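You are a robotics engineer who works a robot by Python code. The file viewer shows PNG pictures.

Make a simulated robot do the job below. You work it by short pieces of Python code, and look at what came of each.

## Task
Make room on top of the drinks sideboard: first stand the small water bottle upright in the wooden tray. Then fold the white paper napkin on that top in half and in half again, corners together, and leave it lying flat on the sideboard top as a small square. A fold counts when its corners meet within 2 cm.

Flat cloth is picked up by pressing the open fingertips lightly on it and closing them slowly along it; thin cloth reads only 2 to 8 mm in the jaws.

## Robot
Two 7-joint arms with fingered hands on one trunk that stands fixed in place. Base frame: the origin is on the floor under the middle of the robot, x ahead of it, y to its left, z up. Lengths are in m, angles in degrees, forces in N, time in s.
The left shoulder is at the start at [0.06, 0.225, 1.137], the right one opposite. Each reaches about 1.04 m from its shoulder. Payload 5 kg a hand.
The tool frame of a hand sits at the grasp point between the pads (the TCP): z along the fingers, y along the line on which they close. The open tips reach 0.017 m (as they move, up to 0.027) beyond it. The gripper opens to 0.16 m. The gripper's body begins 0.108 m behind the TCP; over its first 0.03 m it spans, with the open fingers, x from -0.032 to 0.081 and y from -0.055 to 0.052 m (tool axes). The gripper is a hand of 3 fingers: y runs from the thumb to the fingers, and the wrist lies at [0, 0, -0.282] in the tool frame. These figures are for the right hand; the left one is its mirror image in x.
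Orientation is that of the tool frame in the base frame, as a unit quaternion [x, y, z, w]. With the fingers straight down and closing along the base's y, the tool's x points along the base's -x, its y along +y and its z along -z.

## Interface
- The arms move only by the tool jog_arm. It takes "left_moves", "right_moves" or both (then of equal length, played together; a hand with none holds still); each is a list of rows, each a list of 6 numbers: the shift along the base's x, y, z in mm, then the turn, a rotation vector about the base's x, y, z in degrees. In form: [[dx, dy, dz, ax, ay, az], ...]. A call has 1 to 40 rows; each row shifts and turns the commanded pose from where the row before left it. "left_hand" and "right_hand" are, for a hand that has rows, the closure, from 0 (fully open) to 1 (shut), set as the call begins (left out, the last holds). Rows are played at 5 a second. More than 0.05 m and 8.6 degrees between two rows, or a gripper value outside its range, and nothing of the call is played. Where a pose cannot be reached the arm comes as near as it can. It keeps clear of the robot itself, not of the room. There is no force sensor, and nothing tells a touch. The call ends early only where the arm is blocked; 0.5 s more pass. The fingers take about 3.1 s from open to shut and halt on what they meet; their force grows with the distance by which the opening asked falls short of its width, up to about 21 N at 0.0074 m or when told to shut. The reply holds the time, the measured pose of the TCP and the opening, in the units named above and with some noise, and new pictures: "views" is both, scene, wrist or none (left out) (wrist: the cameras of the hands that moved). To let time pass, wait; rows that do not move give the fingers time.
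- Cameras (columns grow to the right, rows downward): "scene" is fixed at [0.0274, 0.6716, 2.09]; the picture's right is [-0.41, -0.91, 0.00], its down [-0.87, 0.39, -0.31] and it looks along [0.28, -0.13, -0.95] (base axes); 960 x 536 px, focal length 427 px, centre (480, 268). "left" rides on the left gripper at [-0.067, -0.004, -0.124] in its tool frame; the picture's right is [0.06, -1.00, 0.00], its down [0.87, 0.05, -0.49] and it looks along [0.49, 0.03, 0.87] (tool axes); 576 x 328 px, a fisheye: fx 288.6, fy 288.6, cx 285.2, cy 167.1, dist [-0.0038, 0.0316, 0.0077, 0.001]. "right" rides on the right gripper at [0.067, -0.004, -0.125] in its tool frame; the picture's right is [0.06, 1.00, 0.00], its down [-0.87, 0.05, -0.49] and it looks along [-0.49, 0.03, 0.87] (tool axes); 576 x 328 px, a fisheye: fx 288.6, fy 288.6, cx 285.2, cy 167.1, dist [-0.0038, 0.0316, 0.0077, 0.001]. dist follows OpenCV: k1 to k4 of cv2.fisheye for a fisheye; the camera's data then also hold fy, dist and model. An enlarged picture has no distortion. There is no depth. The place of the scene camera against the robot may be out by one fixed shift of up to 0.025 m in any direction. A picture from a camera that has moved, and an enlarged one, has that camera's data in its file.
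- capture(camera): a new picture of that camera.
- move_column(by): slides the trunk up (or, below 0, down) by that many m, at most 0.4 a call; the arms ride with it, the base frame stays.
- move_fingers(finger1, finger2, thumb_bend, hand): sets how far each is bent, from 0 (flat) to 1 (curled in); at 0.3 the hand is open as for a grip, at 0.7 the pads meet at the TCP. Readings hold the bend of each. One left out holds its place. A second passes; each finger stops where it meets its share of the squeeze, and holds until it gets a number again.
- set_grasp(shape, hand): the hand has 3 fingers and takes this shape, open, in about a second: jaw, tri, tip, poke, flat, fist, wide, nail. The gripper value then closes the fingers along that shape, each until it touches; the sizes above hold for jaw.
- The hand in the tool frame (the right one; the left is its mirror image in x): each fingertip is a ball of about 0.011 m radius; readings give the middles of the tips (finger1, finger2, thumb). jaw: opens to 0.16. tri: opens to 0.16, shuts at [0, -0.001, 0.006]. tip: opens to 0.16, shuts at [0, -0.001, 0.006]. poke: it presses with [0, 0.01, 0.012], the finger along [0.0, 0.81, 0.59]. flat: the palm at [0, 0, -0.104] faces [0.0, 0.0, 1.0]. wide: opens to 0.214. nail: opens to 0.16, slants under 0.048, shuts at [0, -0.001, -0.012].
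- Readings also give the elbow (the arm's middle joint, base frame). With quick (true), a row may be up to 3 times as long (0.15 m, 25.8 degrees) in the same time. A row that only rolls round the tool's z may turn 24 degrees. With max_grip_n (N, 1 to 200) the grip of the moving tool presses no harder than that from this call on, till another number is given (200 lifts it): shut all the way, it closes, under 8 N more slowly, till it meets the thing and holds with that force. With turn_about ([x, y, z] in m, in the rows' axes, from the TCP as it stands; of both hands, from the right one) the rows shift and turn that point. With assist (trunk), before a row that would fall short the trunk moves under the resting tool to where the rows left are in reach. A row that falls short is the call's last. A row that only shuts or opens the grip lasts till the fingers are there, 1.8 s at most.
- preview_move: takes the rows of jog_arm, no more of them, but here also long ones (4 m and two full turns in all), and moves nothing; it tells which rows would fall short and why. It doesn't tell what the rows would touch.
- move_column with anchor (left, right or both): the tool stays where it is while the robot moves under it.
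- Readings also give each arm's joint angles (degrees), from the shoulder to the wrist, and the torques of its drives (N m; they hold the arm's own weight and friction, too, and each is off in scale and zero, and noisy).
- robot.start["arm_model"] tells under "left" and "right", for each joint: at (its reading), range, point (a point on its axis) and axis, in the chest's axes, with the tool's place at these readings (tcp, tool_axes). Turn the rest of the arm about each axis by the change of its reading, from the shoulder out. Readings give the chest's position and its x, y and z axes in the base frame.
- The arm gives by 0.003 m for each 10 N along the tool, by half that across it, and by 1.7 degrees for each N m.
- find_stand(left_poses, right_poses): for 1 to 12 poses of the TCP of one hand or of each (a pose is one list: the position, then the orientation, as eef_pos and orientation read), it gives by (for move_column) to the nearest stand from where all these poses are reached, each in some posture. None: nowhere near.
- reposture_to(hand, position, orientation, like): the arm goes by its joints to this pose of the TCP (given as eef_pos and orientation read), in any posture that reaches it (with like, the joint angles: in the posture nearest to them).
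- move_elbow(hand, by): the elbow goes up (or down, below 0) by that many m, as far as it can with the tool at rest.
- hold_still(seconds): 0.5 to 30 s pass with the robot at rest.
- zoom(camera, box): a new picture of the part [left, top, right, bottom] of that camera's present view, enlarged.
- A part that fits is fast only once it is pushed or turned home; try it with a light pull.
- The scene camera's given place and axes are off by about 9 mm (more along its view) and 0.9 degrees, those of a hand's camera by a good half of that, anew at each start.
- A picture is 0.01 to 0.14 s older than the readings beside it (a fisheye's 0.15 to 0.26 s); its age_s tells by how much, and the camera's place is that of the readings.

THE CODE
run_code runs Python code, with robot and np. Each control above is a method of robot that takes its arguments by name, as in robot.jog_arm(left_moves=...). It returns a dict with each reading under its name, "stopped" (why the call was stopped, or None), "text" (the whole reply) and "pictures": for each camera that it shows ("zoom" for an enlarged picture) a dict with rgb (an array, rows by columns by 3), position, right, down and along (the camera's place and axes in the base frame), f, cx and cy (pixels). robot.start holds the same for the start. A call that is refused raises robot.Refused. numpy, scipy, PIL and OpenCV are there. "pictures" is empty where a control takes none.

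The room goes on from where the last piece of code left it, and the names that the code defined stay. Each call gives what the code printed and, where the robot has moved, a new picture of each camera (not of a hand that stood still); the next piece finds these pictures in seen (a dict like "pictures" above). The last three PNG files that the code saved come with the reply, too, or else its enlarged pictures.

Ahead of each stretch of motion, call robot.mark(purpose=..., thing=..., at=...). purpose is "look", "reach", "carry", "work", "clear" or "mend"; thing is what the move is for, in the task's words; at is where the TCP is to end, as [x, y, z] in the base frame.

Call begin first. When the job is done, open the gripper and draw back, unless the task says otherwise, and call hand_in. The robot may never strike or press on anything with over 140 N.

Request:
begin()

```text
The code runs in /workdir/runs/start0.
t: 0.0
left_eef_pos: [0.2597, 0.3672, 1.1388]
left_orientation: [0.0, 1.0, 0.0, 0.0]
left_opening: 0.16
left_shape: jaw
left_bend: [0.3, 0.3, 0.3]
left_fingertips: [[-0.0146, 0.0907, 0.0061], [0.0156, 0.0905, 0.0054], [-0.0006, -0.0911, 0.005]]
left_joint angles: [23.1, -27.4, 7.9, 132.9, -40.3, 82.2, 55.8]
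left_joint torques: [0.21, -5.26, 3.51, -11.44, 0.02, 0.1, 0.02]
left_elbow: [-0.074, 0.2922, 1.5116]
right_eef_pos: [0.5309, 0.0294, 1.199]
right_orientation: [0.001, 1.0, 0.001, 0.0]
right_opening: 0.16
right_shape: jaw
right_bend: [0.3, 0.3, 0.3]
right_fingertips: [[0.0154, 0.0908, 0.007], [-0.0151, 0.0904, 0.007], [0.0001, -0.0912, 0.0045]]
right_joint angles: [-36.6, 31.8, 0.7, 78.3, -46.8, 99.3, -79.2]
right_joint torques: [-8.05, -19.14, 3.0, -8.73, 0.12, 0.02, 0.08]
right_elbow: [0.2527, -0.1941, 1.4874]
trunk travel left (down, up): [-0.525, 0.065]
chest position: [0.0003, -0.0003, 1.1368]
chest axes: [[1.0, 0.0, 0.0], [0.0, 1.0, -0.0001], [0.0, 0.0001, 1.0]]
at 0 s; pictures: scene, right, left
```

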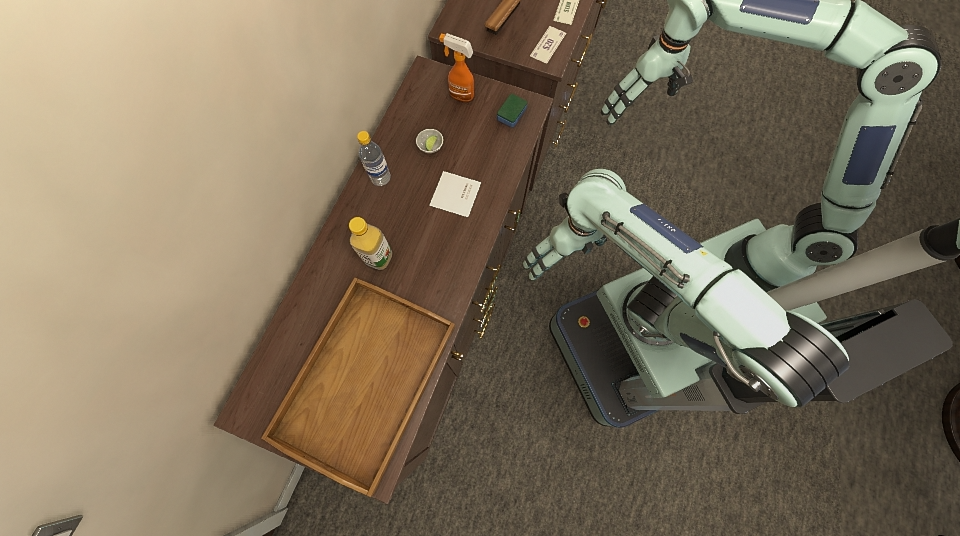

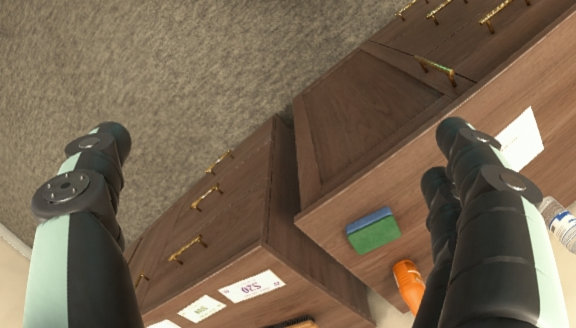

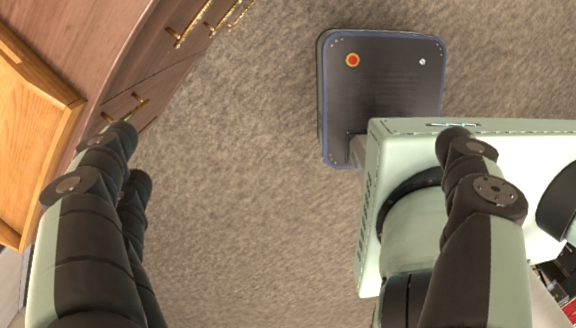

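```python
import numpy as np, cv2
from PIL import Image
print(robot.start.keys())
for k,v in robot.start['pictures'].items():
    print(k,{a:b for a,b in v.items() if a!='rgb'})
print(robot.start['arm_model'])
z1=robot.zoom(camera='scene',box=[400,150,520,240])
z2=robot.zoom(camera='scene',box=[320,110,440,290])
z3=robot.zoom(camera='scene',box=[200,30,600,520])
for z in (z1,z2,z3):
    print({a:(b if a!='rgb' else b.shape) for a,b in z['pictures']['zoom'].items()})
```

```text
dict_keys(['stopped', 'text', 't', 'left_eef_pos', 'left_orientation', 'left_opening', 'left_shape', 'left_bend', 'left_fingertips', 'left_joint angles', 'left_joint torques', 'left_elbow', 'right_eef_pos', 'right_orientation', 'right_opening', 'right_shape', 'right_bend', 'right_fingertips', 'right_joint angles', 'right_joint torques', 'right_elbow', 'trunk travel left (down, up)', 'chest position', 'chest axes', 'pictures', 'arm_model'])
scene {'position': array([0.0274, 0.6716, 2.09  ]), 'right': array([-0.4081, -0.9129,  0.    ]), 'down': array([-0.8688,  0.3883, -0.3073]), 'along': array([ 0.2805, -0.1254, -0.9516]), 'f': 427.2, 'cx': 480.0, 'cy': 268.0, 'age_s': 0.045}
right {'position': array([0.4644, 0.0252, 1.3246]), 'right': array([-0.0624,  0.998 ,  0.0011]), 'down': array([0.8689, 0.0538, 0.492 ]), 'along': array([ 0.491 ,  0.0317, -0.8706]), 'f': 288.6, 'cx': 285.2, 'cy': 167.1, 'fy': 288.6, 'dist': array([-0.0038,  0.0316,  0.0077,  0.001 ]), 'model': 'fisheye', 'age_s': 0.21}
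left {'position': array([0.3253, 0.3641, 1.2635]), 'right': array([-6.35e-02, -9.98e-01, -2.00e-04]), 'down': array([-0.8685,  0.0551,  0.4926]), 'along': array([-0.4916,  0.0315, -0.8702]), 'f': 288.6, 'cx': 285.2, 'cy': 167.1, 'fy': 288.6, 'dist': array([-0.0038,  0.0316,  0.0077,  0.001 ]), 'model': 'fisheye', 'age_s': 0.195}
{'left': {'at': [23.07, -27.36, 7.85, 132.93, -40.33, 82.19, 55.79], 'range': [[-129.0, 129.0], [-84.0, 118.0], [-147.0, 147.0], [2.0, 147.0], [-164.0, 164.0], [-164.0, 164.0], [-172.0, 172.0]], 'point': [[0.06, 0.1662, -0.1603], [0.06, 0.2247, 0.0001], [0.009, 0.241, 0.1081], [-0.0763, 0.2932, 0.3737], [0.0386, 0.3261, 0.3688], [0.2596, 0.3677, 0.2842], [0.2596, 0.3677, 0.2142]], 'axis': [[0.0, 0.3428, 0.9394], [-0.3919, 0.8643, -0.3154], [0.4228, -0.1353, -0.8961], [-0.2766, 0.9223, -0.2698], [-0.9198, -0.1728, 0.3522], [-0.4867, 0.7161, 0.5003], [0.0002, -0.0001, 1.0]], 'slides': [False, False, False, False, False, False, False], 'tcp': [0.2595, 0.3677, 0.0024], 'tool_axes': [[-1.0, 0.0001, 0.0002], [0.0001, 1.0, 0.0001], [-0.0002, 0.0001, -1.0]]}, 'right': {'at': [-36.6, 31.84, 0.71, 78.32, -46.77, 99.3, -79.23], 'range': [[-129.0, 129.0], [-84.0, 118.0], [-147.0, 147.0], [2.0, 147.0], [-164.0, 164.0], [-164.0, 164.0], [-172.0, 172.0]], 'point': [[0.06, -0.1663, -0.1604], [0.06, -0.2249, 0.0001], [0.111, -0.2244, 0.1092], [0.2563, -0.1974, 0.3515], [0.3515, -0.1286, 0.3741], [0.5308, 0.0283, 0.3432], [0.5308, 0.0284, 0.2732]], 'axis': [[0.0, 0.343, -0.9394], [-0.5963, 0.7541, 0.2753], [0.4235, 0.0041, 0.9059], [-0.6047, 0.7459, 0.2793], [0.7463, 0.6531, -0.1283], [-0.1609, 0.8516, -0.4989], [-0.0003, 0.0015, -1.0]], 'slides': [False, False, False, False, False, False, False], 'tcp': [0.5307, 0.0287, 0.0615], 'tool_axes': [[-1.0, 0.0013, 0.0003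], [0.0013, 1.0, 0.0014], [-0.0003, 0.0015, -1.0]]}}
{'position': array([0.0274, 0.6716, 2.09  ]), 'right': array([-0.4081, -0.9129,  0.    ]), 'down': array([-0.8688,  0.3883, -0.3073]), 'along': array([ 0.2805, -0.1254, -0.9516]), 'f': 2544.2, 'cx': 599.1, 'cy': 702.8, 'age_s': 0.045, 'rgb': (536, 960, 3)}
{'position': array([0.0274, 0.6716, 2.09  ]), 'right': array([-0.4081, -0.9129,  0.    ]), 'down': array([-0.8688,  0.3883, -0.3073]), 'along': array([ 0.2805, -0.1254, -0.9516]), 'f': 1272.1, 'cx': 777.8, 'cy': 470.5, 'age_s': 0.045, 'rgb': (536, 960, 3)}
{'position': array([0.0274, 0.6716, 2.09  ]), 'right': array([-0.4081, -0.9129,  0.    ]), 'down': array([-0.8688,  0.3883, -0.3073]), 'along': array([ 0.2805, -0.1254, -0.9516]), 'f': 467.3, 'cx': 525.1, 'cy': 260.3, 'age_s': 0.045, 'rgb': (536, 960, 3)}
at 0 s; pictures: 002_zoom.png, 003_zoom.png, 004_zoom.png
```

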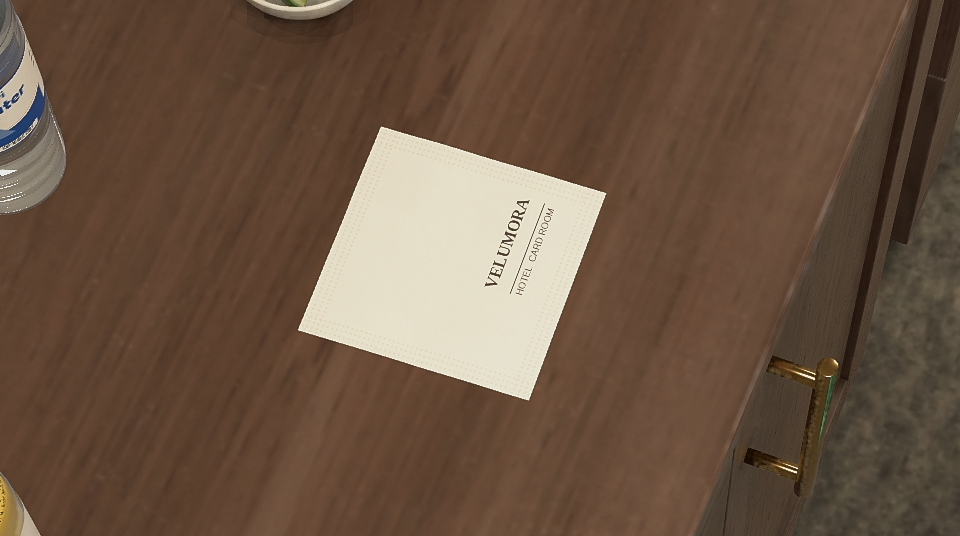

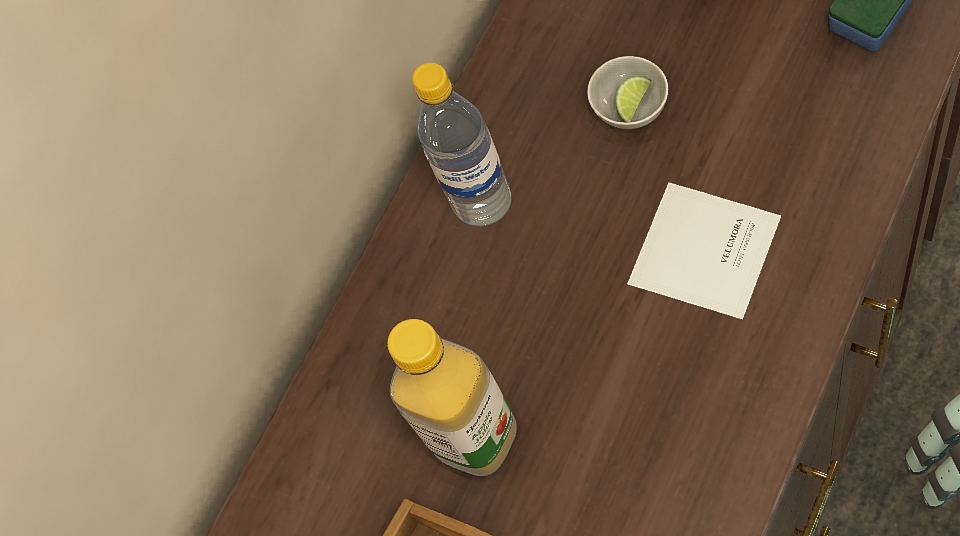

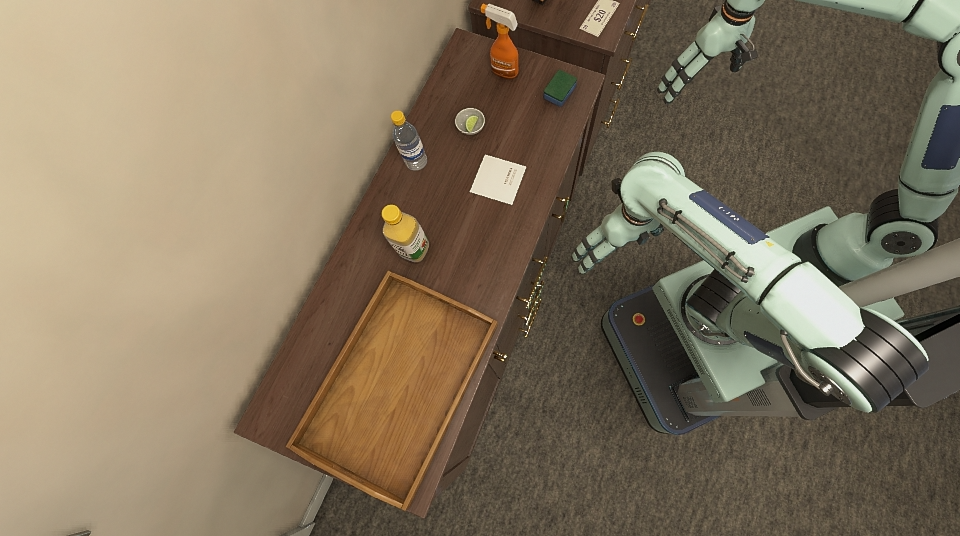

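```python
zr1=robot.zoom(camera='right',box=[440,70,576,270])
zr2=robot.zoom(camera='right',box=[270,170,450,328])
zl1=robot.zoom(camera='left',box=[0,0,200,260])
for z in (zr1,zr2,zl1):
    print({a:(b if a!='rgb' else b.shape) for a,b in z['pictures']['zoom'].items()})
```

```text
{'position': array([0.4644, 0.0252, 1.3246]), 'right': array([-0.0624,  0.998 ,  0.0011]), 'down': array([0.8689, 0.0538, 0.492 ]), 'along': array([ 0.491 ,  0.0317, -0.8706]), 'f': 539.5, 'cx': -292.2, 'cy': 278.6, 'age_s': 0.21, 'rgb': (576, 576, 3)}
{'position': array([0.4644, 0.0252, 1.3246]), 'right': array([-0.0624,  0.998 ,  0.0011]), 'down': array([0.8689, 0.0538, 0.492 ]), 'along': array([ 0.491 ,  0.0317, -0.8706]), 'f': 739.3, 'cx': 43.4, 'cy': 24.1, 'age_s': 0.21, 'rgb': (576, 576, 3)}
{'position': array([0.3253, 0.3641, 1.2635]), 'right': array([-6.35e-02, -9.98e-01, -2.00e-04]), 'down': array([-0.8685,  0.0551,  0.4926]), 'along': array([-0.4916,  0.0315, -0.8702]), 'f': 398.4, 'cx': 675.4, 'cy': 382.7, 'age_s': 0.195, 'rgb': (576, 576, 3)}
at 0 s; pictures: 005_zoom.png, 006_zoom.png, 007_zoom.png
```

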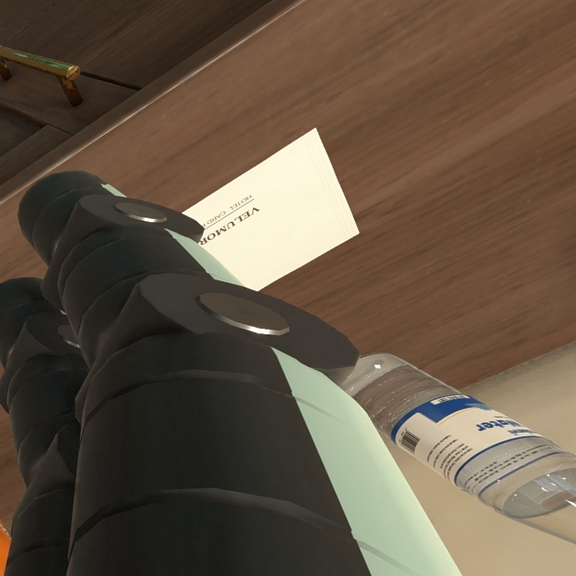

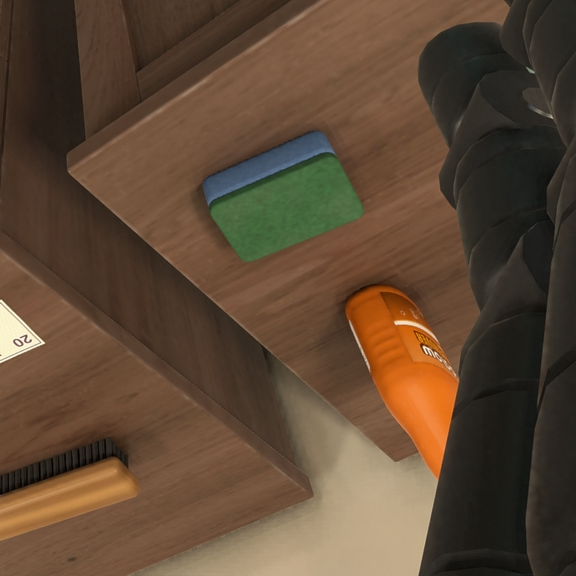

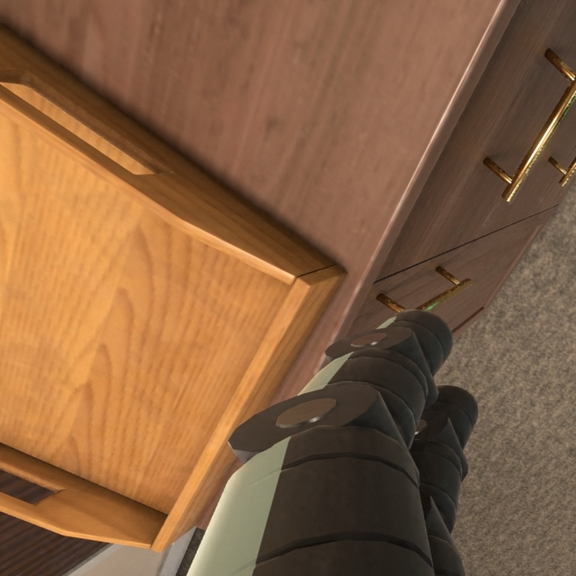

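```python
def P(z): return z['pictures']['zoom']
def ray(c,u,v):
    if c.get('model')=='fisheye':
        K=np.array([[c['f'],0,c['cx']],[0,c['fy'],c['cy']],[0,0,1]])
        xy=cv2.fisheye.undistortPoints(np.array([[[u,v]]],float),K,np.array(c['dist'],float)).ravel()
    else:
        xy=[(u-c['cx'])/c['f'],(v-c['cy'])/c['f']]
    d=xy[0]*np.array(c['right'])+xy[1]*np.array(c['down'])+np.array(c['along'])
    return np.array(c['position'],float),d/np.linalg.norm(d)
def onz(c,u,v,z):
    o,d=ray(c,u,v); return o+d*(z-o[2])/d[2]
def tri(*obs):
    A=np.zeros((3,3));b=np.zeros(3);rs=[]
    for c,u,v in obs:
        o,d=ray(c,u,v);M=np.eye(3)-np.outer(d,d);A+=M;b+=M@o;rs.append((o,M))
    p=np.linalg.solve(A,b)
    return p.round(4),[round(float(np.linalg.norm(M@(p-o))),4) for o,M in rs]
def proj(c,p):
    q=np.array(p)-c['position'];x,y,z=q@c['right'],q@c['down'],q@c['along']
    if c.get('model')=='fisheye':
        r=np.hypot(x,y);th=np.arctan2(r,z);k=c['dist']
        td=th*(1+k[0]*th**2+k[1]*th**4+k[2]*th**6+k[3]*th**8)
        return np.array([c['cx']+c['f']*td*x/r,c['cy']+c['fy']*td*y/r])
    return np.array([c['cx']+c['f']*x/z,c['cy']+c['f']*y/z])
S0=robot.start['pictures']['scene']
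print(tri((P(z1),528.5,400),(P(zr1),316,128)))
print(tri((P(z1),299,329.5),(P(zr1),359,233)))
print('corner',tri((P(z3),604,74),(P(zr2),69,172)))
print('corner back',tri((P(z3),457,29),(P(zr2),396,461)))
print('tray corner',tri((P(z3),497,322),(P(zl1),298,279)))
print('tray corner2',tri((P(z3),405,507),(P(zl1),158,551)))
z4=robot.zoom(camera='scene',box=[250,270,470,510])
z5=robot.zoom(camera='scene',box=[340,120,410,200])
z6=robot.zoom(camera='scene',box=[490,190,650,300])
```

```text
(array([0.5348, 0.4845, 0.9188]), [0.0014, 0.0014])
(array([0.6171, 0.575 , 0.918 ]), [0.0, 0.0])
corner (array([0.8066, 0.0644, 0.9288]), [0.002, 0.002])
corner back (array([1.1508, 0.403 , 0.9197]), [0.0029, 0.0029])
tray corner (array([0.2538, 0.6533, 0.9582]), [0.0098, 0.0098])
tray corner2 (array([-0.0432,  0.9954,  0.9524]), [0.0051, 0.0051])
at 0 s; pictures: 008_zoom.png, 009_zoom.png, 010_zoom.png
```

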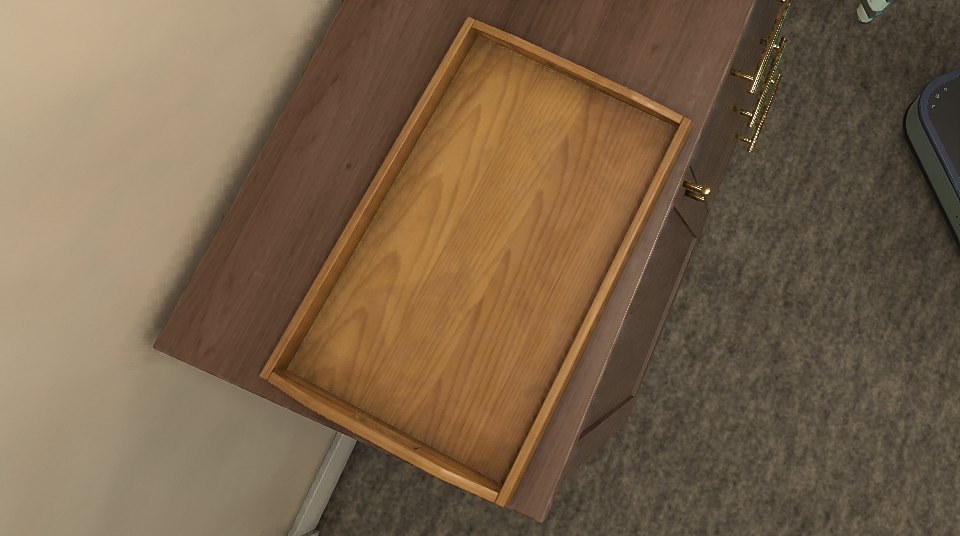

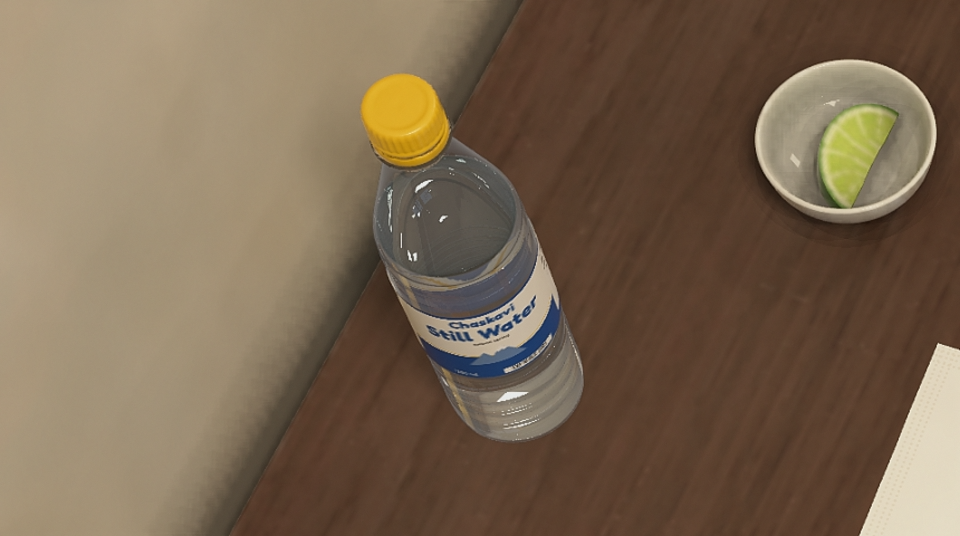

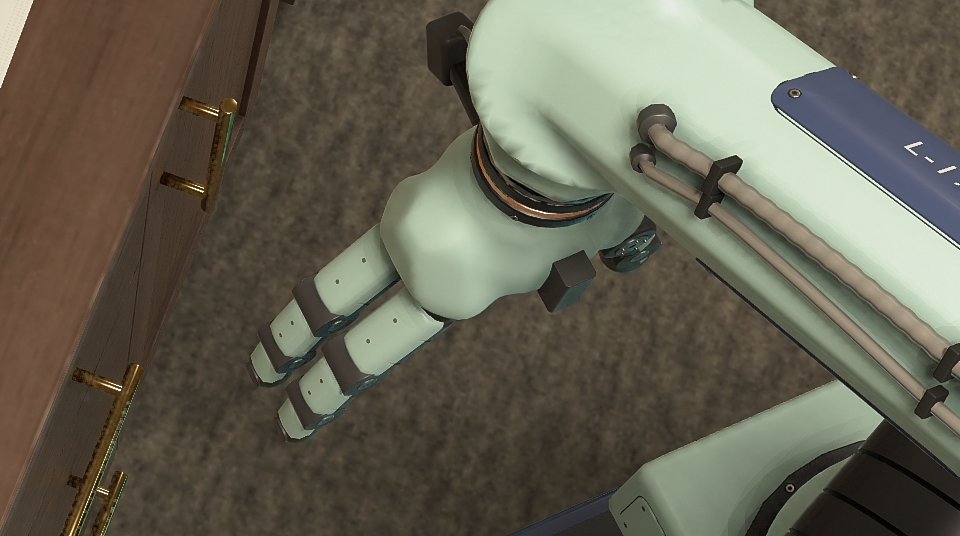

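```python
ZT=0.919
nap=[onz(P(z1),*p,ZT) for p in [(381,127),(606,193.5),(528.5,400),(299,329.5)]]
for i in range(4): print('nap',nap[i].round(4),np.linalg.norm(nap[i]-nap[(i+1)%4]).round(4))
print('top',[onz(P(z3),*p,ZT).round(3) for p in [(457,29),(604,74),(423,518),(235,433)]])
print('tray',[onz(P(z4),*p,0.958).round(3) for p in [(470,17),(692,120),(504,507),(260,376)]])
print('tray floor',[onz(P(z4),*p,0.927).round(3) for p in [(478,37),(286,369)]])
print('bottle base front',onz(P(z5),540,436,ZT+0.005).round(3), 'centre',onz(P(z5),518,385,ZT+0.005).round(3))
for z in np.arange(1.08,1.18,0.01): print(round(z,3),'cap',onz(P(z5),400,104,z).round(3), 'capw',np.linalg.norm(onz(P(z5),362,112,z)-onz(P(z5),438,96,z)).round(4))
print('juice base',onz(P(z2),478,432,ZT).round(3))
for z in np.arange(1.12,1.24,0.02): print(round(z,3),'jcap',onz(P(z2),413,343,z).round(3))
print('bowl',onz(P(z2),628,92,ZT+0.03).round(3),'sponge',onz(S0,513,108,ZT+.03).round(3),'spray',onz(S0,462,94,ZT).round(3))
for k in ('left',):
    print(proj(P(z6),[0.2597+0.0146,0.3672+0.0907,1.1388-0.006]),proj(P(z6),[0.2597-0.0156,0.3672+0.0907,1.1388-0.006]))
```

```text
nap [0.7073 0.4923 0.919 ] 0.1237
nap [0.6238 0.4011 0.919 ] 0.1231
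nap [0.5332 0.4844 0.919 ] 0.1232
nap [0.6166 0.5751 0.919 ] 0.1228
top [array([1.155, 0.401, 0.919]), array([0.815, 0.058, 0.919]), array([-0.087,  0.973,  0.919]), array([0.261, 1.315, 0.919])]
tray [array([0.476, 0.848, 0.958]), array([0.246, 0.647, 0.958]), array([-0.055,  0.992,  0.958]), array([0.178, 1.195, 0.958])]
tray floor [array([0.459, 0.852, 0.927]), array([0.177, 1.18 , 0.927])]
bottle base front [0.734 0.677 0.924] centre [0.763 0.678 0.924]
1.08 cap [0.808 0.676 1.08 ] capw 0.0316
1.09 cap [0.8   0.676 1.09 ] capw 0.0313
1.1 cap [0.792 0.676 1.1  ] capw 0.031
1.11 cap [0.785 0.676 1.11 ] capw 0.0307
1.12 cap [0.777 0.676 1.12 ] capw 0.0304
1.13 cap [0.769 0.676 1.13 ] capw 0.0301
1.14 cap [0.761 0.676 1.14 ] capw 0.0297
1.15 cap [0.754 0.676 1.15 ] capw 0.0294
1.16 cap [0.746 0.676 1.16 ] capw 0.0291
1.17 cap [0.738 0.676 1.17 ] capw 0.0288
juice base [0.528 0.769 0.919]
1.12 jcap [0.538 0.774 1.12 ]
1.14 jcap [0.527 0.772 1.14 ]
1.16 jcap [0.517 0.77  1.16 ]
1.18 jcap [0.506 0.768 1.18 ]
1.2 jcap [0.496 0.766 1.2  ]
1.22 jcap [0.485 0.764 1.22 ]
bowl [0.806 0.495 0.949] sponge [0.811 0.206 0.949] spray [0.951 0.324 0.919]
[236.50038225 373.19760693] [263.84946476 427.84014285]
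at 0 s; pictures: none, as the robot has not moved
```

```python
from scipy.spatial.transform import Rotation as R, Slerp
from scipy.interpolate import PchipInterpolator, CubicSpline
R0=R.from_quat([0,1,0,0])
def ori(yaw,tilt,roll=0):
    # tilt: from straight down toward the heading yaw
    return R.from_euler('z',yaw,degrees=True)*R.from_euler('y',-tilt,degrees=True)*R0*R.from_euler('z',roll,degrees=True)
cmd={h:[np.array(robot.start[h+'_eef_pos'],float),R.from_quat(robot.start[h+'_orientation'])] for h in('left','right')}
def plan(start,wps,step=0.04,astep=7.0,ease=True,n=None,smooth=True):
    ps=[np.array(start[0],float)]+[np.array(w[0],float) for w in wps]
    rs=[start[1]]+[w[1] for w in wps]
    seg=[max(np.linalg.norm(ps[i+1]-ps[i])/step,np.degrees((rs[i+1]*rs[i].inv()).magnitude())/astep,1e-3) for i in range(len(wps))]
    s=np.r_[0,np.cumsum(seg)]
    f=PchipInterpolator(s,np.array(ps)) if smooth and len(ps)>2 else (lambda x:np.array([np.interp(x,s,np.array(ps)[:,k]) for k in range(3)]).T)
    sl=Slerp(s,R.concatenate(rs))
    N=n or int(np.ceil(s[-1]+(2 if ease else 0)))
    while True:
        w=np.ones(N)
        if ease and N>=4: w[0]=w[-1]=0.35; w[1]=w[-2]=0.75
        u=np.clip(np.r_[0,np.cumsum(w)]/w.sum()*s[-1],0,s[-1])
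        pp=f(u);rr=sl(u)
        rows=[list((pp[i+1]-pp[i])*1000)+list(np.degrees((rr[i+1]*rr[i].inv()).as_rotvec())) for i in range(N)]
        a=np.array(rows)
        if np.linalg.norm(a[:,:3],axis=1).max()<49 and np.linalg.norm(a[:,3:],axis=1).max()<8.4: break
        N+=1
    return [[float(x) for x in r] for r in rows]
def apply(h,rows):
    for r in rows:
        cmd[h][0]=cmd[h][0]+np.array(r[:3])/1000
        cmd[h][1]=R.from_rotvec(np.radians(r[3:]))*cmd[h][1]
last=None
def report(r,hs=('left',)):
    print('t',r['t'],'stopped',r['stopped'],'chest',r.get('chest position'))
    for h in hs:
        p=np.array(r[h+'_eef_pos']);q=R.from_quat(r[h+'_orientation'])
        print(h,'pos',p,'err mm',((p-cmd[h][0])*1000).round(1),'ang',np.degrees((q*cmd[h][1].inv()).as_rotvec()).round(2),'open',r[h+'_opening'],'bend',r[h+'_bend'])
        print('  tips',r[h+'_fingertips']);print('  q',r[h+'_joint angles'],'tau',r[h+'_joint torques'],'elbow',r[h+'_elbow'])
def jog(h,rows,hand=None,**kw):
    global last
    a={h+'_moves':rows}
    if hand is not None: a[h+'_hand']=hand
    last=robot.jog_arm(**a,**kw); apply(h,rows); report(last,(h,)); return last
B=np.array([0.766,0.685,1.03]); Rg=ori(40,65); zg=Rg.apply([0,0,1])
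pre=B-0.17*zg
Tp=np.array([0.245,0.855,1.04]); Rp=ori(68,65)
rows=plan(cmd['left'],[(pre,Rg)])
print(len(rows),pre)
def long(start,wps):
    out=[];p,q=start
    for a,b in wps:
        out.append([float(x) for x in list((np.array(a)-p)*1000)+list(np.degrees((b*q.inv()).as_rotvec()))]);p,q=np.array(a),b
    return out
print(robot.preview_move(left_moves=long(cmd['left'],[(pre,Rg),(B,Rg),(B+[0,0,.08],Rg),([0.55,0.57,1.12],ori(45,65)),([0.35,0.70,1.12],ori(58,65)),(Tp+[0,0,.07],Rp),(Tp,Rp),(Tp-0.13*Rp.apply([0,0,1]),Rp),([0.55,0.5,1.05],ori(45,0)),([0.58,0.53,0.93],ori(45,0))]))['text'])
```

```text
14 [0.64797375 0.58596422 1.1018451 ]
left hand would fall short: row 7, 8 (row 7: joint 5, 7 at its end (1 is at the shoulder); short by 0.014 m and 1.0 degrees; another posture of the arm reaches the last pose; with assist the robot looks for a place from which the rows are in reach)
left fingertips at the last pose, as now bent (base frame): [[0.526, 0.606, 0.924], [0.505, 0.584, 0.925], [0.645, 0.466, 0.925]]
at 0 s; pictures: scene
```

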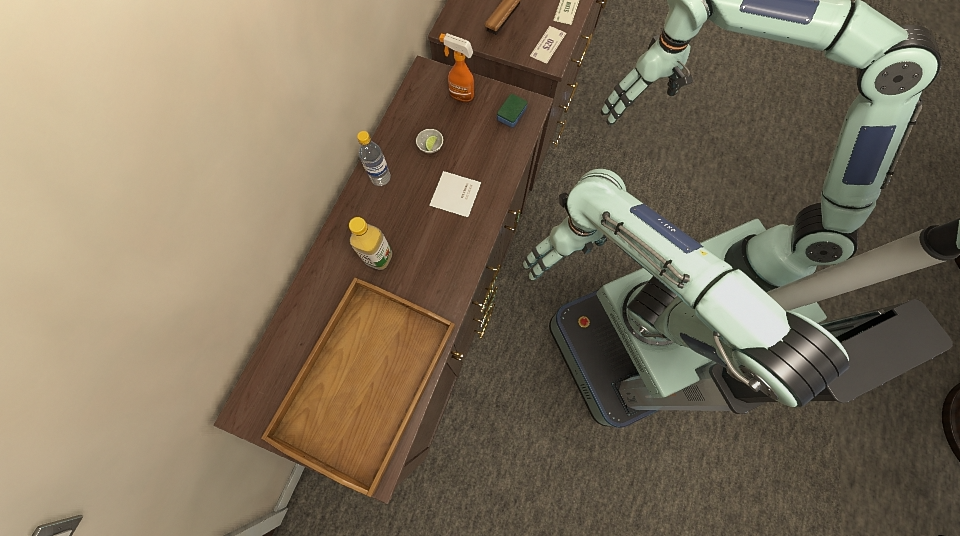

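```python
def tryp(tilt,yg,yp,Tp):
    Rg=ori(yg,tilt);Rp=ori(yp,tilt);zg=Rg.apply([0,0,1]);Tp=np.array(Tp)
    w=[(B-0.17*zg,Rg),(B,Rg),(B+[0,0,.08],Rg),([0.55,0.57,1.12],ori(yg+(yp-yg)*.3,tilt)),([0.35,0.70,1.12],ori(yg+(yp-yg)*.7,tilt)),(Tp+[0,0,.07],Rp),(Tp,Rp),(Tp-0.13*Rp.apply([0,0,1]),Rp),([0.55,0.5,1.05],ori(45,0)),([0.58,0.53,0.93],ori(45,0))]
    t=robot.preview_move(left_moves=long(cmd['left'],w))['text']
    print(tilt,yg,yp,Tp,t.split('\n')[0][:220])
for tilt in (65,55,45):
    for yg,yp in ((35,55),(35,70),(35,85)):
        tryp(tilt,yg,yp,[0.245,0.855,1.04])
```

```text
65 35 55 [0.245 0.855 1.04 ] every row is in reach
65 35 70 [0.245 0.855 1.04 ] left hand would fall short: row 9, 10 (row 9: joint 1 at its end (1 is at the shoulder); short by 0.133 m and 22.0 degrees; another posture of the arm reaches the last pose; with assist the robot looks for a place from w
65 35 85 [0.245 0.855 1.04 ] every row is in reach
55 35 55 [0.245 0.855 1.04 ] every row is in reach
55 35 70 [0.245 0.855 1.04 ] every row is in reach
55 35 85 [0.245 0.855 1.04 ] every row is in reach
45 35 55 [0.245 0.855 1.04 ] every row is in reach
45 35 70 [0.245 0.855 1.04 ] every row is in reach
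45 35 85 [0.245 0.855 1.04 ] every row is in reach
at 0 s; pictures: scene
```

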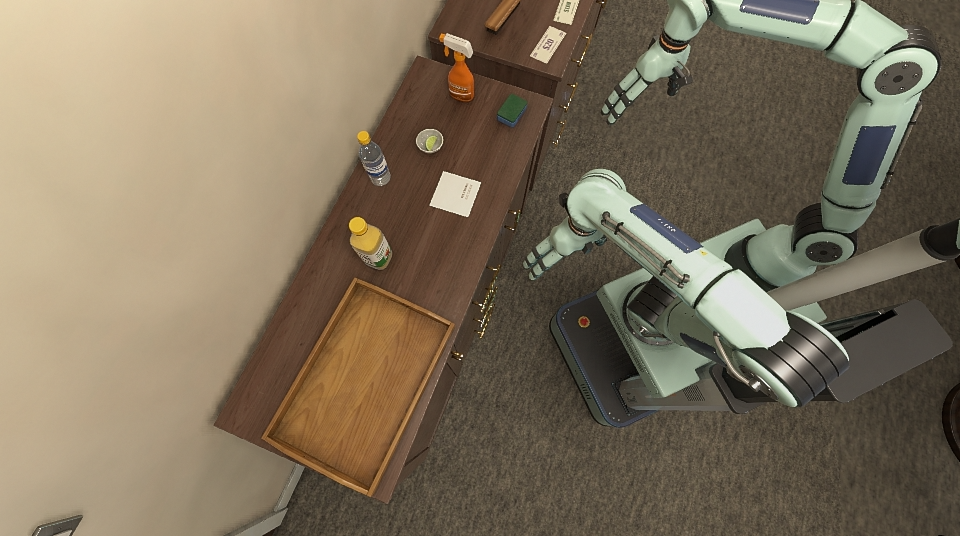

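```python
Rg=ori(37,55); zg=Rg.apply([0,0,1]); pre=B-0.15*zg
robot.mark(purpose='reach',thing='small water bottle',at=[float(x) for x in B])
r=jog('left',plan(cmd['left'],[(pre,Rg)]),hand=0.0,views='both')
```

```text
t 4.6 stopped None chest [0.0005, -0.0006, 1.1373]
left pos [0.6675 0.6109 1.1173] err mm [-0.4 -0.2  1.3] ang [-0.15  0.2   0.03] open 0.16 bend [0.3, 0.3, 0.3]
  tips [[-0.0146, 0.0907, 0.0061], [0.0156, 0.0905, 0.0054], [-0.0006, -0.0911, 0.005]]
  q [65.4, 22.4, 52.8, 107.6, -124.5, 43.6, 172.7] tau [-4.38, -31.0, 9.78, -9.59, -0.84, -0.13, 0.04] elbow [0.1585, 0.4879, 1.4286]
at 5 s; pictures: scene, left
```

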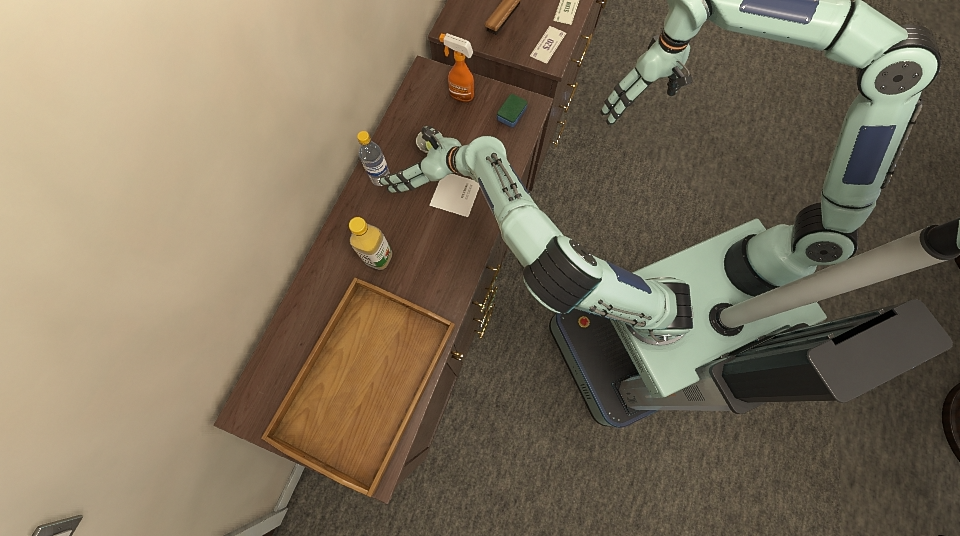

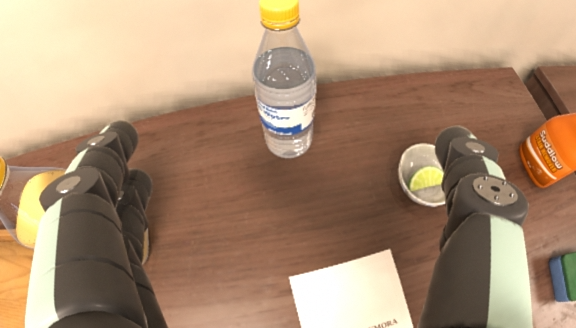

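```python
L1=seen['left']
za=robot.zoom(camera='left',box=[200,0,370,170])
zb=robot.zoom(camera='left',box=[275,215,425,328])
zc=robot.zoom(camera='scene',box=[350,110,510,200])
for z in (za,zb,zc):
    print({a:(b if a!='rgb' else b.shape) for a,b in z['pictures']['zoom'].items()})
```

```text
{'position': array([0.619 , 0.5686, 1.2422]), 'right': array([ 0.5717, -0.8188, -0.0519]), 'down': array([-0.7528, -0.4982, -0.4303]), 'along': array([ 0.3265,  0.285 , -0.9012]), 'f': 841.6, 'cx': 288.6, 'cy': 566.6, 'age_s': 0.19, 'rgb': (576, 576, 3)}
{'position': array([0.619 , 0.5686, 1.2422]), 'right': array([ 0.5717, -0.8188, -0.0519]), 'down': array([-0.7528, -0.4982, -0.4303]), 'along': array([ 0.3265,  0.285 , -0.9012]), 'f': 915.7, 'cx': 35.8, 'cy': -99.6, 'age_s': 0.19, 'rgb': (576, 576, 3)}
{'position': array([0.0274, 0.6716, 2.09  ]), 'right': array([-0.4081, -0.9129,  0.    ]), 'down': array([-0.8688,  0.3883, -0.3073]), 'along': array([ 0.2805, -0.1254, -0.9516]), 'f': 2544.2, 'cx': 777.8, 'cy': 941.0, 'age_s': 0.04, 'rgb': (536, 960, 3)}
at 5 s; pictures: 025_zoom.png, 026_zoom.png, 027_zoom.png
```

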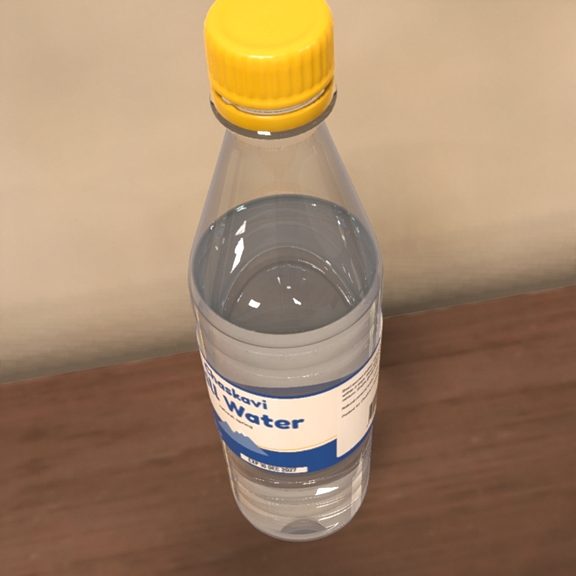

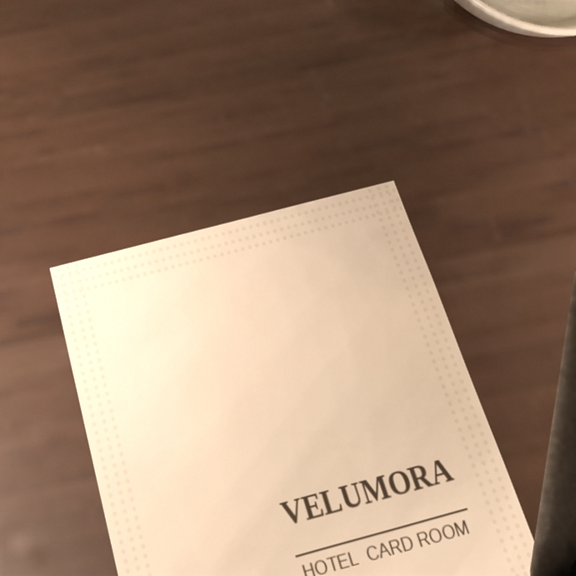

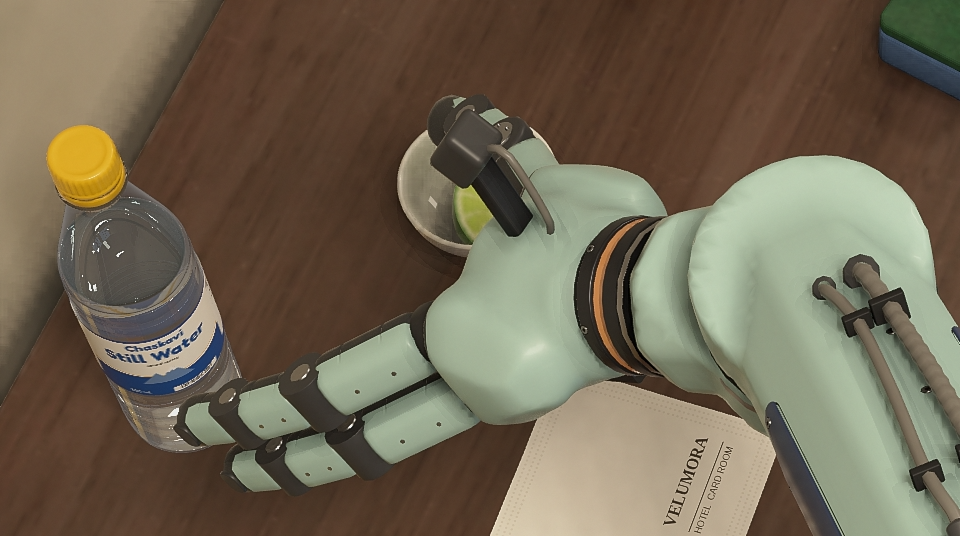

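```python
print('D  L+R',tri((P(zb),50,268),(P(zr1),359,233)))
print('D  L+S',tri((P(zb),50,268),(P(z1),299,329.5)))
print('A  L+S',tri((P(zb),394,180.5),(P(z1),381,127)))
for z in (0.91,0.915,0.92,0.925):
    a,d=onz(P(zb),394,180.5,z),onz(P(zb),50,268,z);print(z,a.round(4),d.round(4),np.linalg.norm(a-d).round(4))
print('cap L+S',tri((P(za),269,12),(P(z5),400,104)))
print('back corner L+R',tri((L1,513,67),(P(zr2),396,461)))
print('base front',onz(P(za),303,542,0.922),'base sides',onz(P(za),232,495,0.93),onz(P(za),369,485,0.93))
def tips(r,h):
    return np.array(r[h+'_eef_pos'])+R.from_quat(r[h+'_orientation']).apply(np.array(r[h+'_fingertips']))
print(tips(last,'left'))
print([proj(P(zc),t).round(1) for t in tips(last,'left')], proj(P(zc),P(za)['position']))
print([proj(L1,t).round(1) for t in tips(last,'left')])
```

```text
D  L+R (array([0.6258, 0.5923, 0.9046]), [0.0037, 0.0037])
D  L+S (array([0.6266, 0.5826, 0.9052]), [0.0091, 0.0091])
A  L+S (array([0.7327, 0.4939, 0.8722]), [0.0087, 0.0087])
0.91 [0.7199 0.5094 0.91  ] [0.6292 0.5909 0.91  ] 0.1219
0.915 [0.7184 0.5103 0.915 ] [0.6291 0.5906 0.915 ] 0.1201
0.92 [0.7169 0.5112 0.92  ] [0.6289 0.5903 0.92  ] 0.1183
0.925 [0.7153 0.5121 0.925 ] [0.6288 0.5899 0.925 ] 0.1164
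cap L+S (array([0.7609, 0.6771, 1.1369]), [0.0025, 0.0025])
back corner L+R (array([1.1773, 0.419 , 0.9038]), [0.0025, 0.0025])
base front [0.74797352 0.67139129 0.922     ] base sides [0.74665584 0.70726122 0.93      ] [0.78300486 0.66072565 0.93      ]
[[0.62357817 0.691381   1.12569894]
 [0.60932894 0.68037922 1.10144012]
 [0.72590206 0.54084254 1.11490797]]
[array([163.5, 438.1]), array([211.4, 483.3]), array([408.1, 142.2])] [397.30761094 183.52186957]
[array([119. , 140.9]), array([134.2, 187.6]), array([449.3, 145.6])]
at 5 s; pictures: none, as the robot has not moved
```

```python
from scipy.optimize import least_squares
# observations: (camname, cam dict, toolrot or None, point name, u, v, sigma px)
obs=[]
Rr0=R.from_quat(robot.start['right_orientation']);Rl0=R.from_quat(robot.start['left_orientation']);Rl1=R.from_quat(last['left_orientation'])
def ob(cn,c,name,u,v,s): obs.append((cn,c,name,np.array([u,v],float),s))
for n,p in zip('ABCD',[(381,127),(606,193.5),(528.5,400),(299,329.5)]): ob('S',P(z1),n,*p,1.5)
ob('R',P(zr1),'C',316,128,1.5);ob('R',P(zr1),'D',359,233,1.5)
ob('L',P(zb),'D',50,268,1.5);ob('L',P(zb),'A',394,180.5,1.5)
ob('S',P(z3),'c1',604,74,1.5);ob('R',P(zr2),'c1',69,172,4)
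ob('S',P(z3),'c2',457,29,1.5);ob('R',P(zr2),'c2',396,461,3);ob('L',L1,'c2',513,67,1.5)
ob('S',P(z4),'t1',688,121,2);ob('L',P(zl1),'t1',298,279,3)
ob('S',P(z4),'t2',504,507,2);ob('L',P(zl1),'t2',158,551,3)
ob('S',P(z5),'cap',400,104,3);ob('L',P(za),'cap',269,12,6)
fixed={'f1':tips(last,'left')[0],'f2':tips(last,'left')[1],'f3':tips(robot.start,'left')[0],'f4':tips(robot.start,'left')[1]}
ob('S',P(zc),'f1',198,421,5);ob('S',P(zc),'f2',246,467,5);ob('S',P(z6),'f3',272,364,6);ob('S',P(z6),'f4',300,418,6)
free0={'c1':[.81,.06],'c2':[1.16,.41],'t1':[.25,.65,.95],'t2':[-.05,.99,.95],'cap':[.76,.68,1.13]}
def corr(c,d):
    M=np.array([c['right'],c['down'],c['along']]).T
    M2=M@R.from_rotvec(d[3:]).as_matrix()
    o=dict(c);o['position']=np.array(c['position'])+M@d[:3];o['right'],o['down'],o['along']=M2.T
    return o
def unpack(x):
    D={'S':x[0:6],'L':x[6:12],'R':x[12:18]}
    zt,cx,cy,a,s=x[18:23];pts=dict(fixed)
    for k,n in enumerate('ADCB'):
        pts[n]=np.array([cx+s/2**.5*np.cos(a+k*np.pi/2),cy+s/2**.5*np.sin(a+k*np.pi/2),zt+0.001])
    i=23
    for n,v in free0.items():
        pts[n]=np.r_[x[i:i+2],zt] if len(v)==2 else x[i:i+3]; i+=len(v)
    return D,pts
def res(x):
    D,pts=unpack(x);o=[]
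    for cn,c,n,uv,s in obs: o+=list((proj(corr(c,D[cn]),pts[n])-uv)/s)
    o+=list(D['S']/np.r_[[.012]*3,[np.radians(.55)]*3])
    for k in 'LR': o+=list(D[k]/np.r_[[.003]*3,[np.radians(.35)]*3])
    return np.array(o)
x0=np.r_[np.zeros(18),.91,.62,.49,0.05,.123,np.concatenate(list(free0.values()))]
sol=least_squares(res,x0,x_scale=0.01);CD,pts=unpack(sol.x)
cov=np.linalg.inv(sol.jac.T@sol.jac)
print(sol.cost,sol.x[18:23].round(4),np.sqrt(np.diag(cov))[18:23].round(4))
for k,v in CD.items(): print(k,(v[:3]*1000).round(1),np.degrees(v[3:]).round(2))
for k,v in pts.items(): print(k,v.round(4))
print(res(sol.x).round(1))
```

```text
5.524685899730592 [0.9014 0.6305 0.5025 0.0461 0.124 ] [0.0034 0.0021 0.0016 0.0047 0.0008]
S [-15.2   9.5   9.8] [ 0.28 -0.06 -0.07]
L [-1.1  2.5  1.5] [-0.26  0.2   0.16]
R [-0.4  1.1  2.6] [-0.1  -0.24  0.02]
f1 [0.6236 0.6914 1.1257]
f2 [0.6093 0.6804 1.1014]
f3 [0.2743 0.4579 1.1327]
f4 [0.2441 0.4577 1.1334]
A [0.7181 0.5066 0.9024]
D [0.6265 0.5901 0.9024]
C [0.5429 0.4985 0.9024]
B [0.6346 0.4149 0.9024]
c1 [0.83   0.0659 0.9014]
c2 [1.1763 0.4146 0.9014]
t1 [0.2546 0.6682 0.9469]
t2 [-0.0485  1.0062  0.9482]
cap [0.7773 0.6924 1.1171]
[ 0.4  0.1 -0.2 -0.2  0.1 -0.2 -0.1  0.3 -0.3  0.1  0.1  0.2 -0.4 -0.3
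  0.1  0.3  0.5 -0.3  0.3  0.  -0.2 -0.6  0.2 -0.3  0.1  0.2 -0.7 -0.7
  0.4  0.7 -0.2 -0.1  0.2  0.2 -0.   0.2  0.2 -0.2 -0.   0.5 -0.1  0.5
  0.  -0.   0.1  0.1 -1.3  0.8  0.8  0.5 -0.1 -0.1 -0.4  0.8  0.5 -0.8
  0.6  0.5 -0.1  0.4  0.9 -0.3 -0.7  0.1]
at 5 s; pictures: none, as the robot has not moved
```

```python
cz=corr(P(za),CD['L'])
a,b=onz(cz,232,495,0.912),onz(cz,369,485,0.912);print(((a+b)/2).round(4),np.linalg.norm(a-b))
B=np.array([0.7745,0.6905,1.012])
Tp=np.array([0.255,0.865,1.02]); Rp=ori(70,55)
w=[(B,Rg),(B+[-.01,-.01,.07],Rg),([0.57,0.58,1.10],ori(45,55)),([0.36,0.71,1.10],ori(60,55)),(Tp+[0,0,.06],Rp),(Tp,Rp),(Tp-0.13*Rp.apply([0,0,1]),Rp),([0.55,0.5,1.05],ori(45,0)),([0.58,0.53,0.93],ori(45,0))]
t=robot.preview_move(left_moves=long(cmd['left'],w))['text'];print(t)
if t.startswith('every'):
    robot.mark(purpose='reach',thing='small water bottle',at=[float(x) for x in B])
    r=jog('left',plan(cmd['left'],[(B,Rg)],step=0.035),views='wrist')
```

```text
[0.7692 0.6875 0.912 ] 0.06182202446010484
left hand would fall short: row 7 (row 7: joint 1, 5 at its end (1 is at the shoulder); short by 0.109 m and 0.0 degrees; another posture of the arm reaches the last pose; with assist the robot looks for a place from which the rows are in reach)
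left fingertips at the last pose, as now bent (base frame): [[0.527, 0.606, 0.924], [0.505, 0.584, 0.924], [0.645, 0.466, 0.925]]
at 5 s; pictures: scene
```

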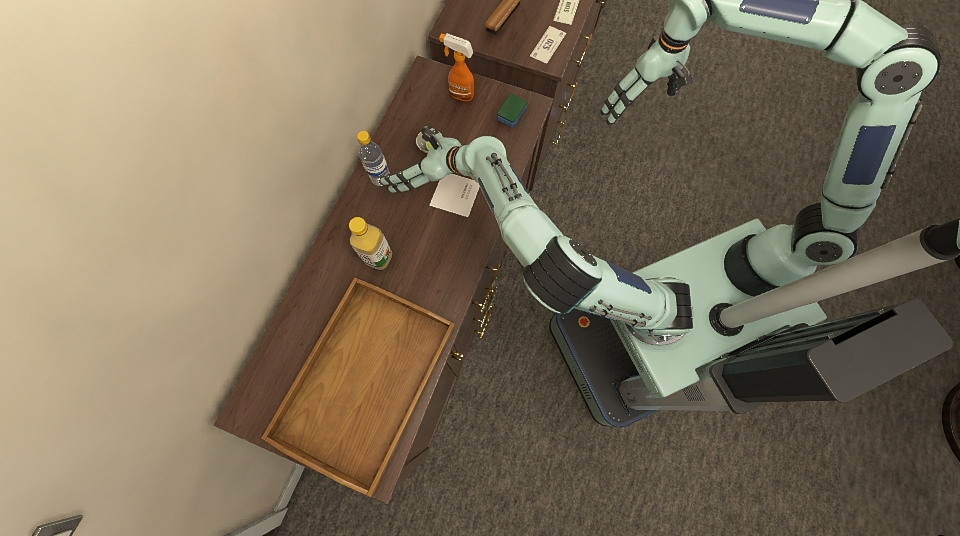

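```python
B=np.array([0.7735,0.690,1.012])
for tilt in (55,50):
  for Tp,yp in (([0.255,0.865,1.02],55),([0.255,0.865,1.02],62),([0.29,0.88,1.02],60),([0.24,0.92,1.02],65),([0.24,0.92,1.02],75)):
    Tp=np.array(Tp);Rp=ori(yp,tilt);Rg_=ori(37,tilt)
    w=[(B,Rg_),(B+[-.01,-.01,.07],Rg_),([0.57,0.58,1.10],ori(37+(yp-37)*.3,tilt)),([0.36,0.71,1.10],ori(37+(yp-37)*.7,tilt)),(Tp+[0,0,.06],Rp),(Tp,Rp),(Tp-0.08*Rp.apply([0,0,1])+[0,0,.02],Rp),([0.3,0.68,1.12],ori(yp-10,25)),([0.55,0.5,1.05],ori(45,0)),([0.58,0.53,0.93],ori(45,0))]
    print(tilt,Tp,yp,robot.preview_move(left_moves=long(cmd['left'],w))['text'].split('\n')[0][:160])
```

```text
55 [0.255 0.865 1.02 ] 55 every row is in reach
55 [0.255 0.865 1.02 ] 62 every row is in reach
55 [0.29 0.88 1.02] 60 every row is in reach
55 [0.24 0.92 1.02] 65 every row is in reach
55 [0.24 0.92 1.02] 75 every row is in reach
50 [0.255 0.865 1.02 ] 55 every row is in reach
50 [0.255 0.865 1.02 ] 62 every row is in reach
50 [0.29 0.88 1.02] 60 every row is in reach
50 [0.24 0.92 1.02] 65 every row is in reach
50 [0.24 0.92 1.02] 75 every row is in reach
at 5 s; pictures: scene
```

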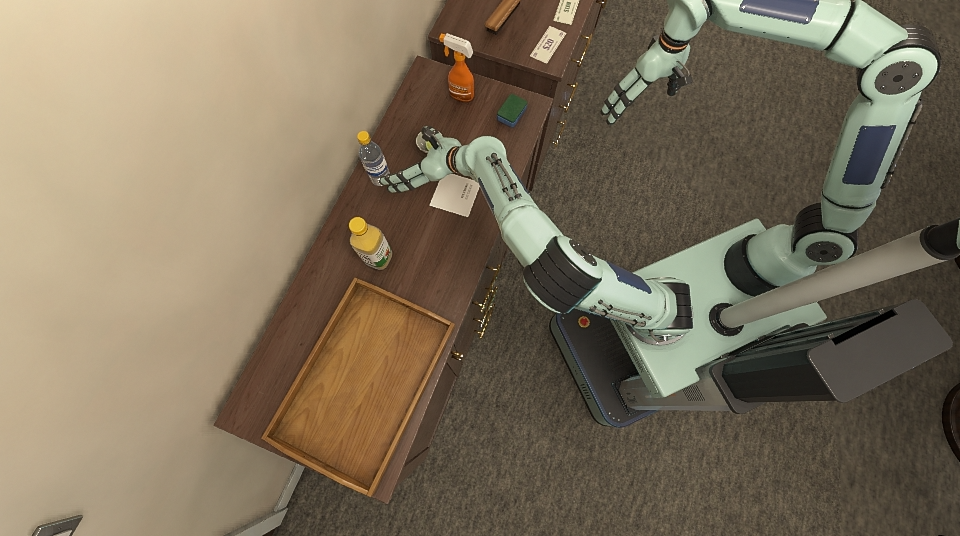

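```python
robot.mark(purpose='reach',thing='small water bottle',at=[float(x) for x in B])
r=jog('left',plan(cmd['left'],[(B,Rg)],step=0.035),views='wrist')
```

```text
t 6.6 stopped None chest [0.0003, -0.0002, 1.1371]
left pos [0.7736 0.6909 1.0115] err mm [ 0.1  0.9 -0.5] ang [-0.15  0.2   0.03] open 0.16 bend [0.3, 0.3, 0.3]
  tips [[-0.0146, 0.0907, 0.0061], [0.0156, 0.0905, 0.0054], [-0.0006, -0.0911, 0.005]]
  q [58.6, 48.5, 51.1, 81.6, -132.4, 45.8, 158.9] tau [-6.44, -41.2, 12.73, -6.69, -0.89, -0.46, 0.05] elbow [0.2459, 0.5504, 1.2823]
at 7 s; pictures: scene, left
```

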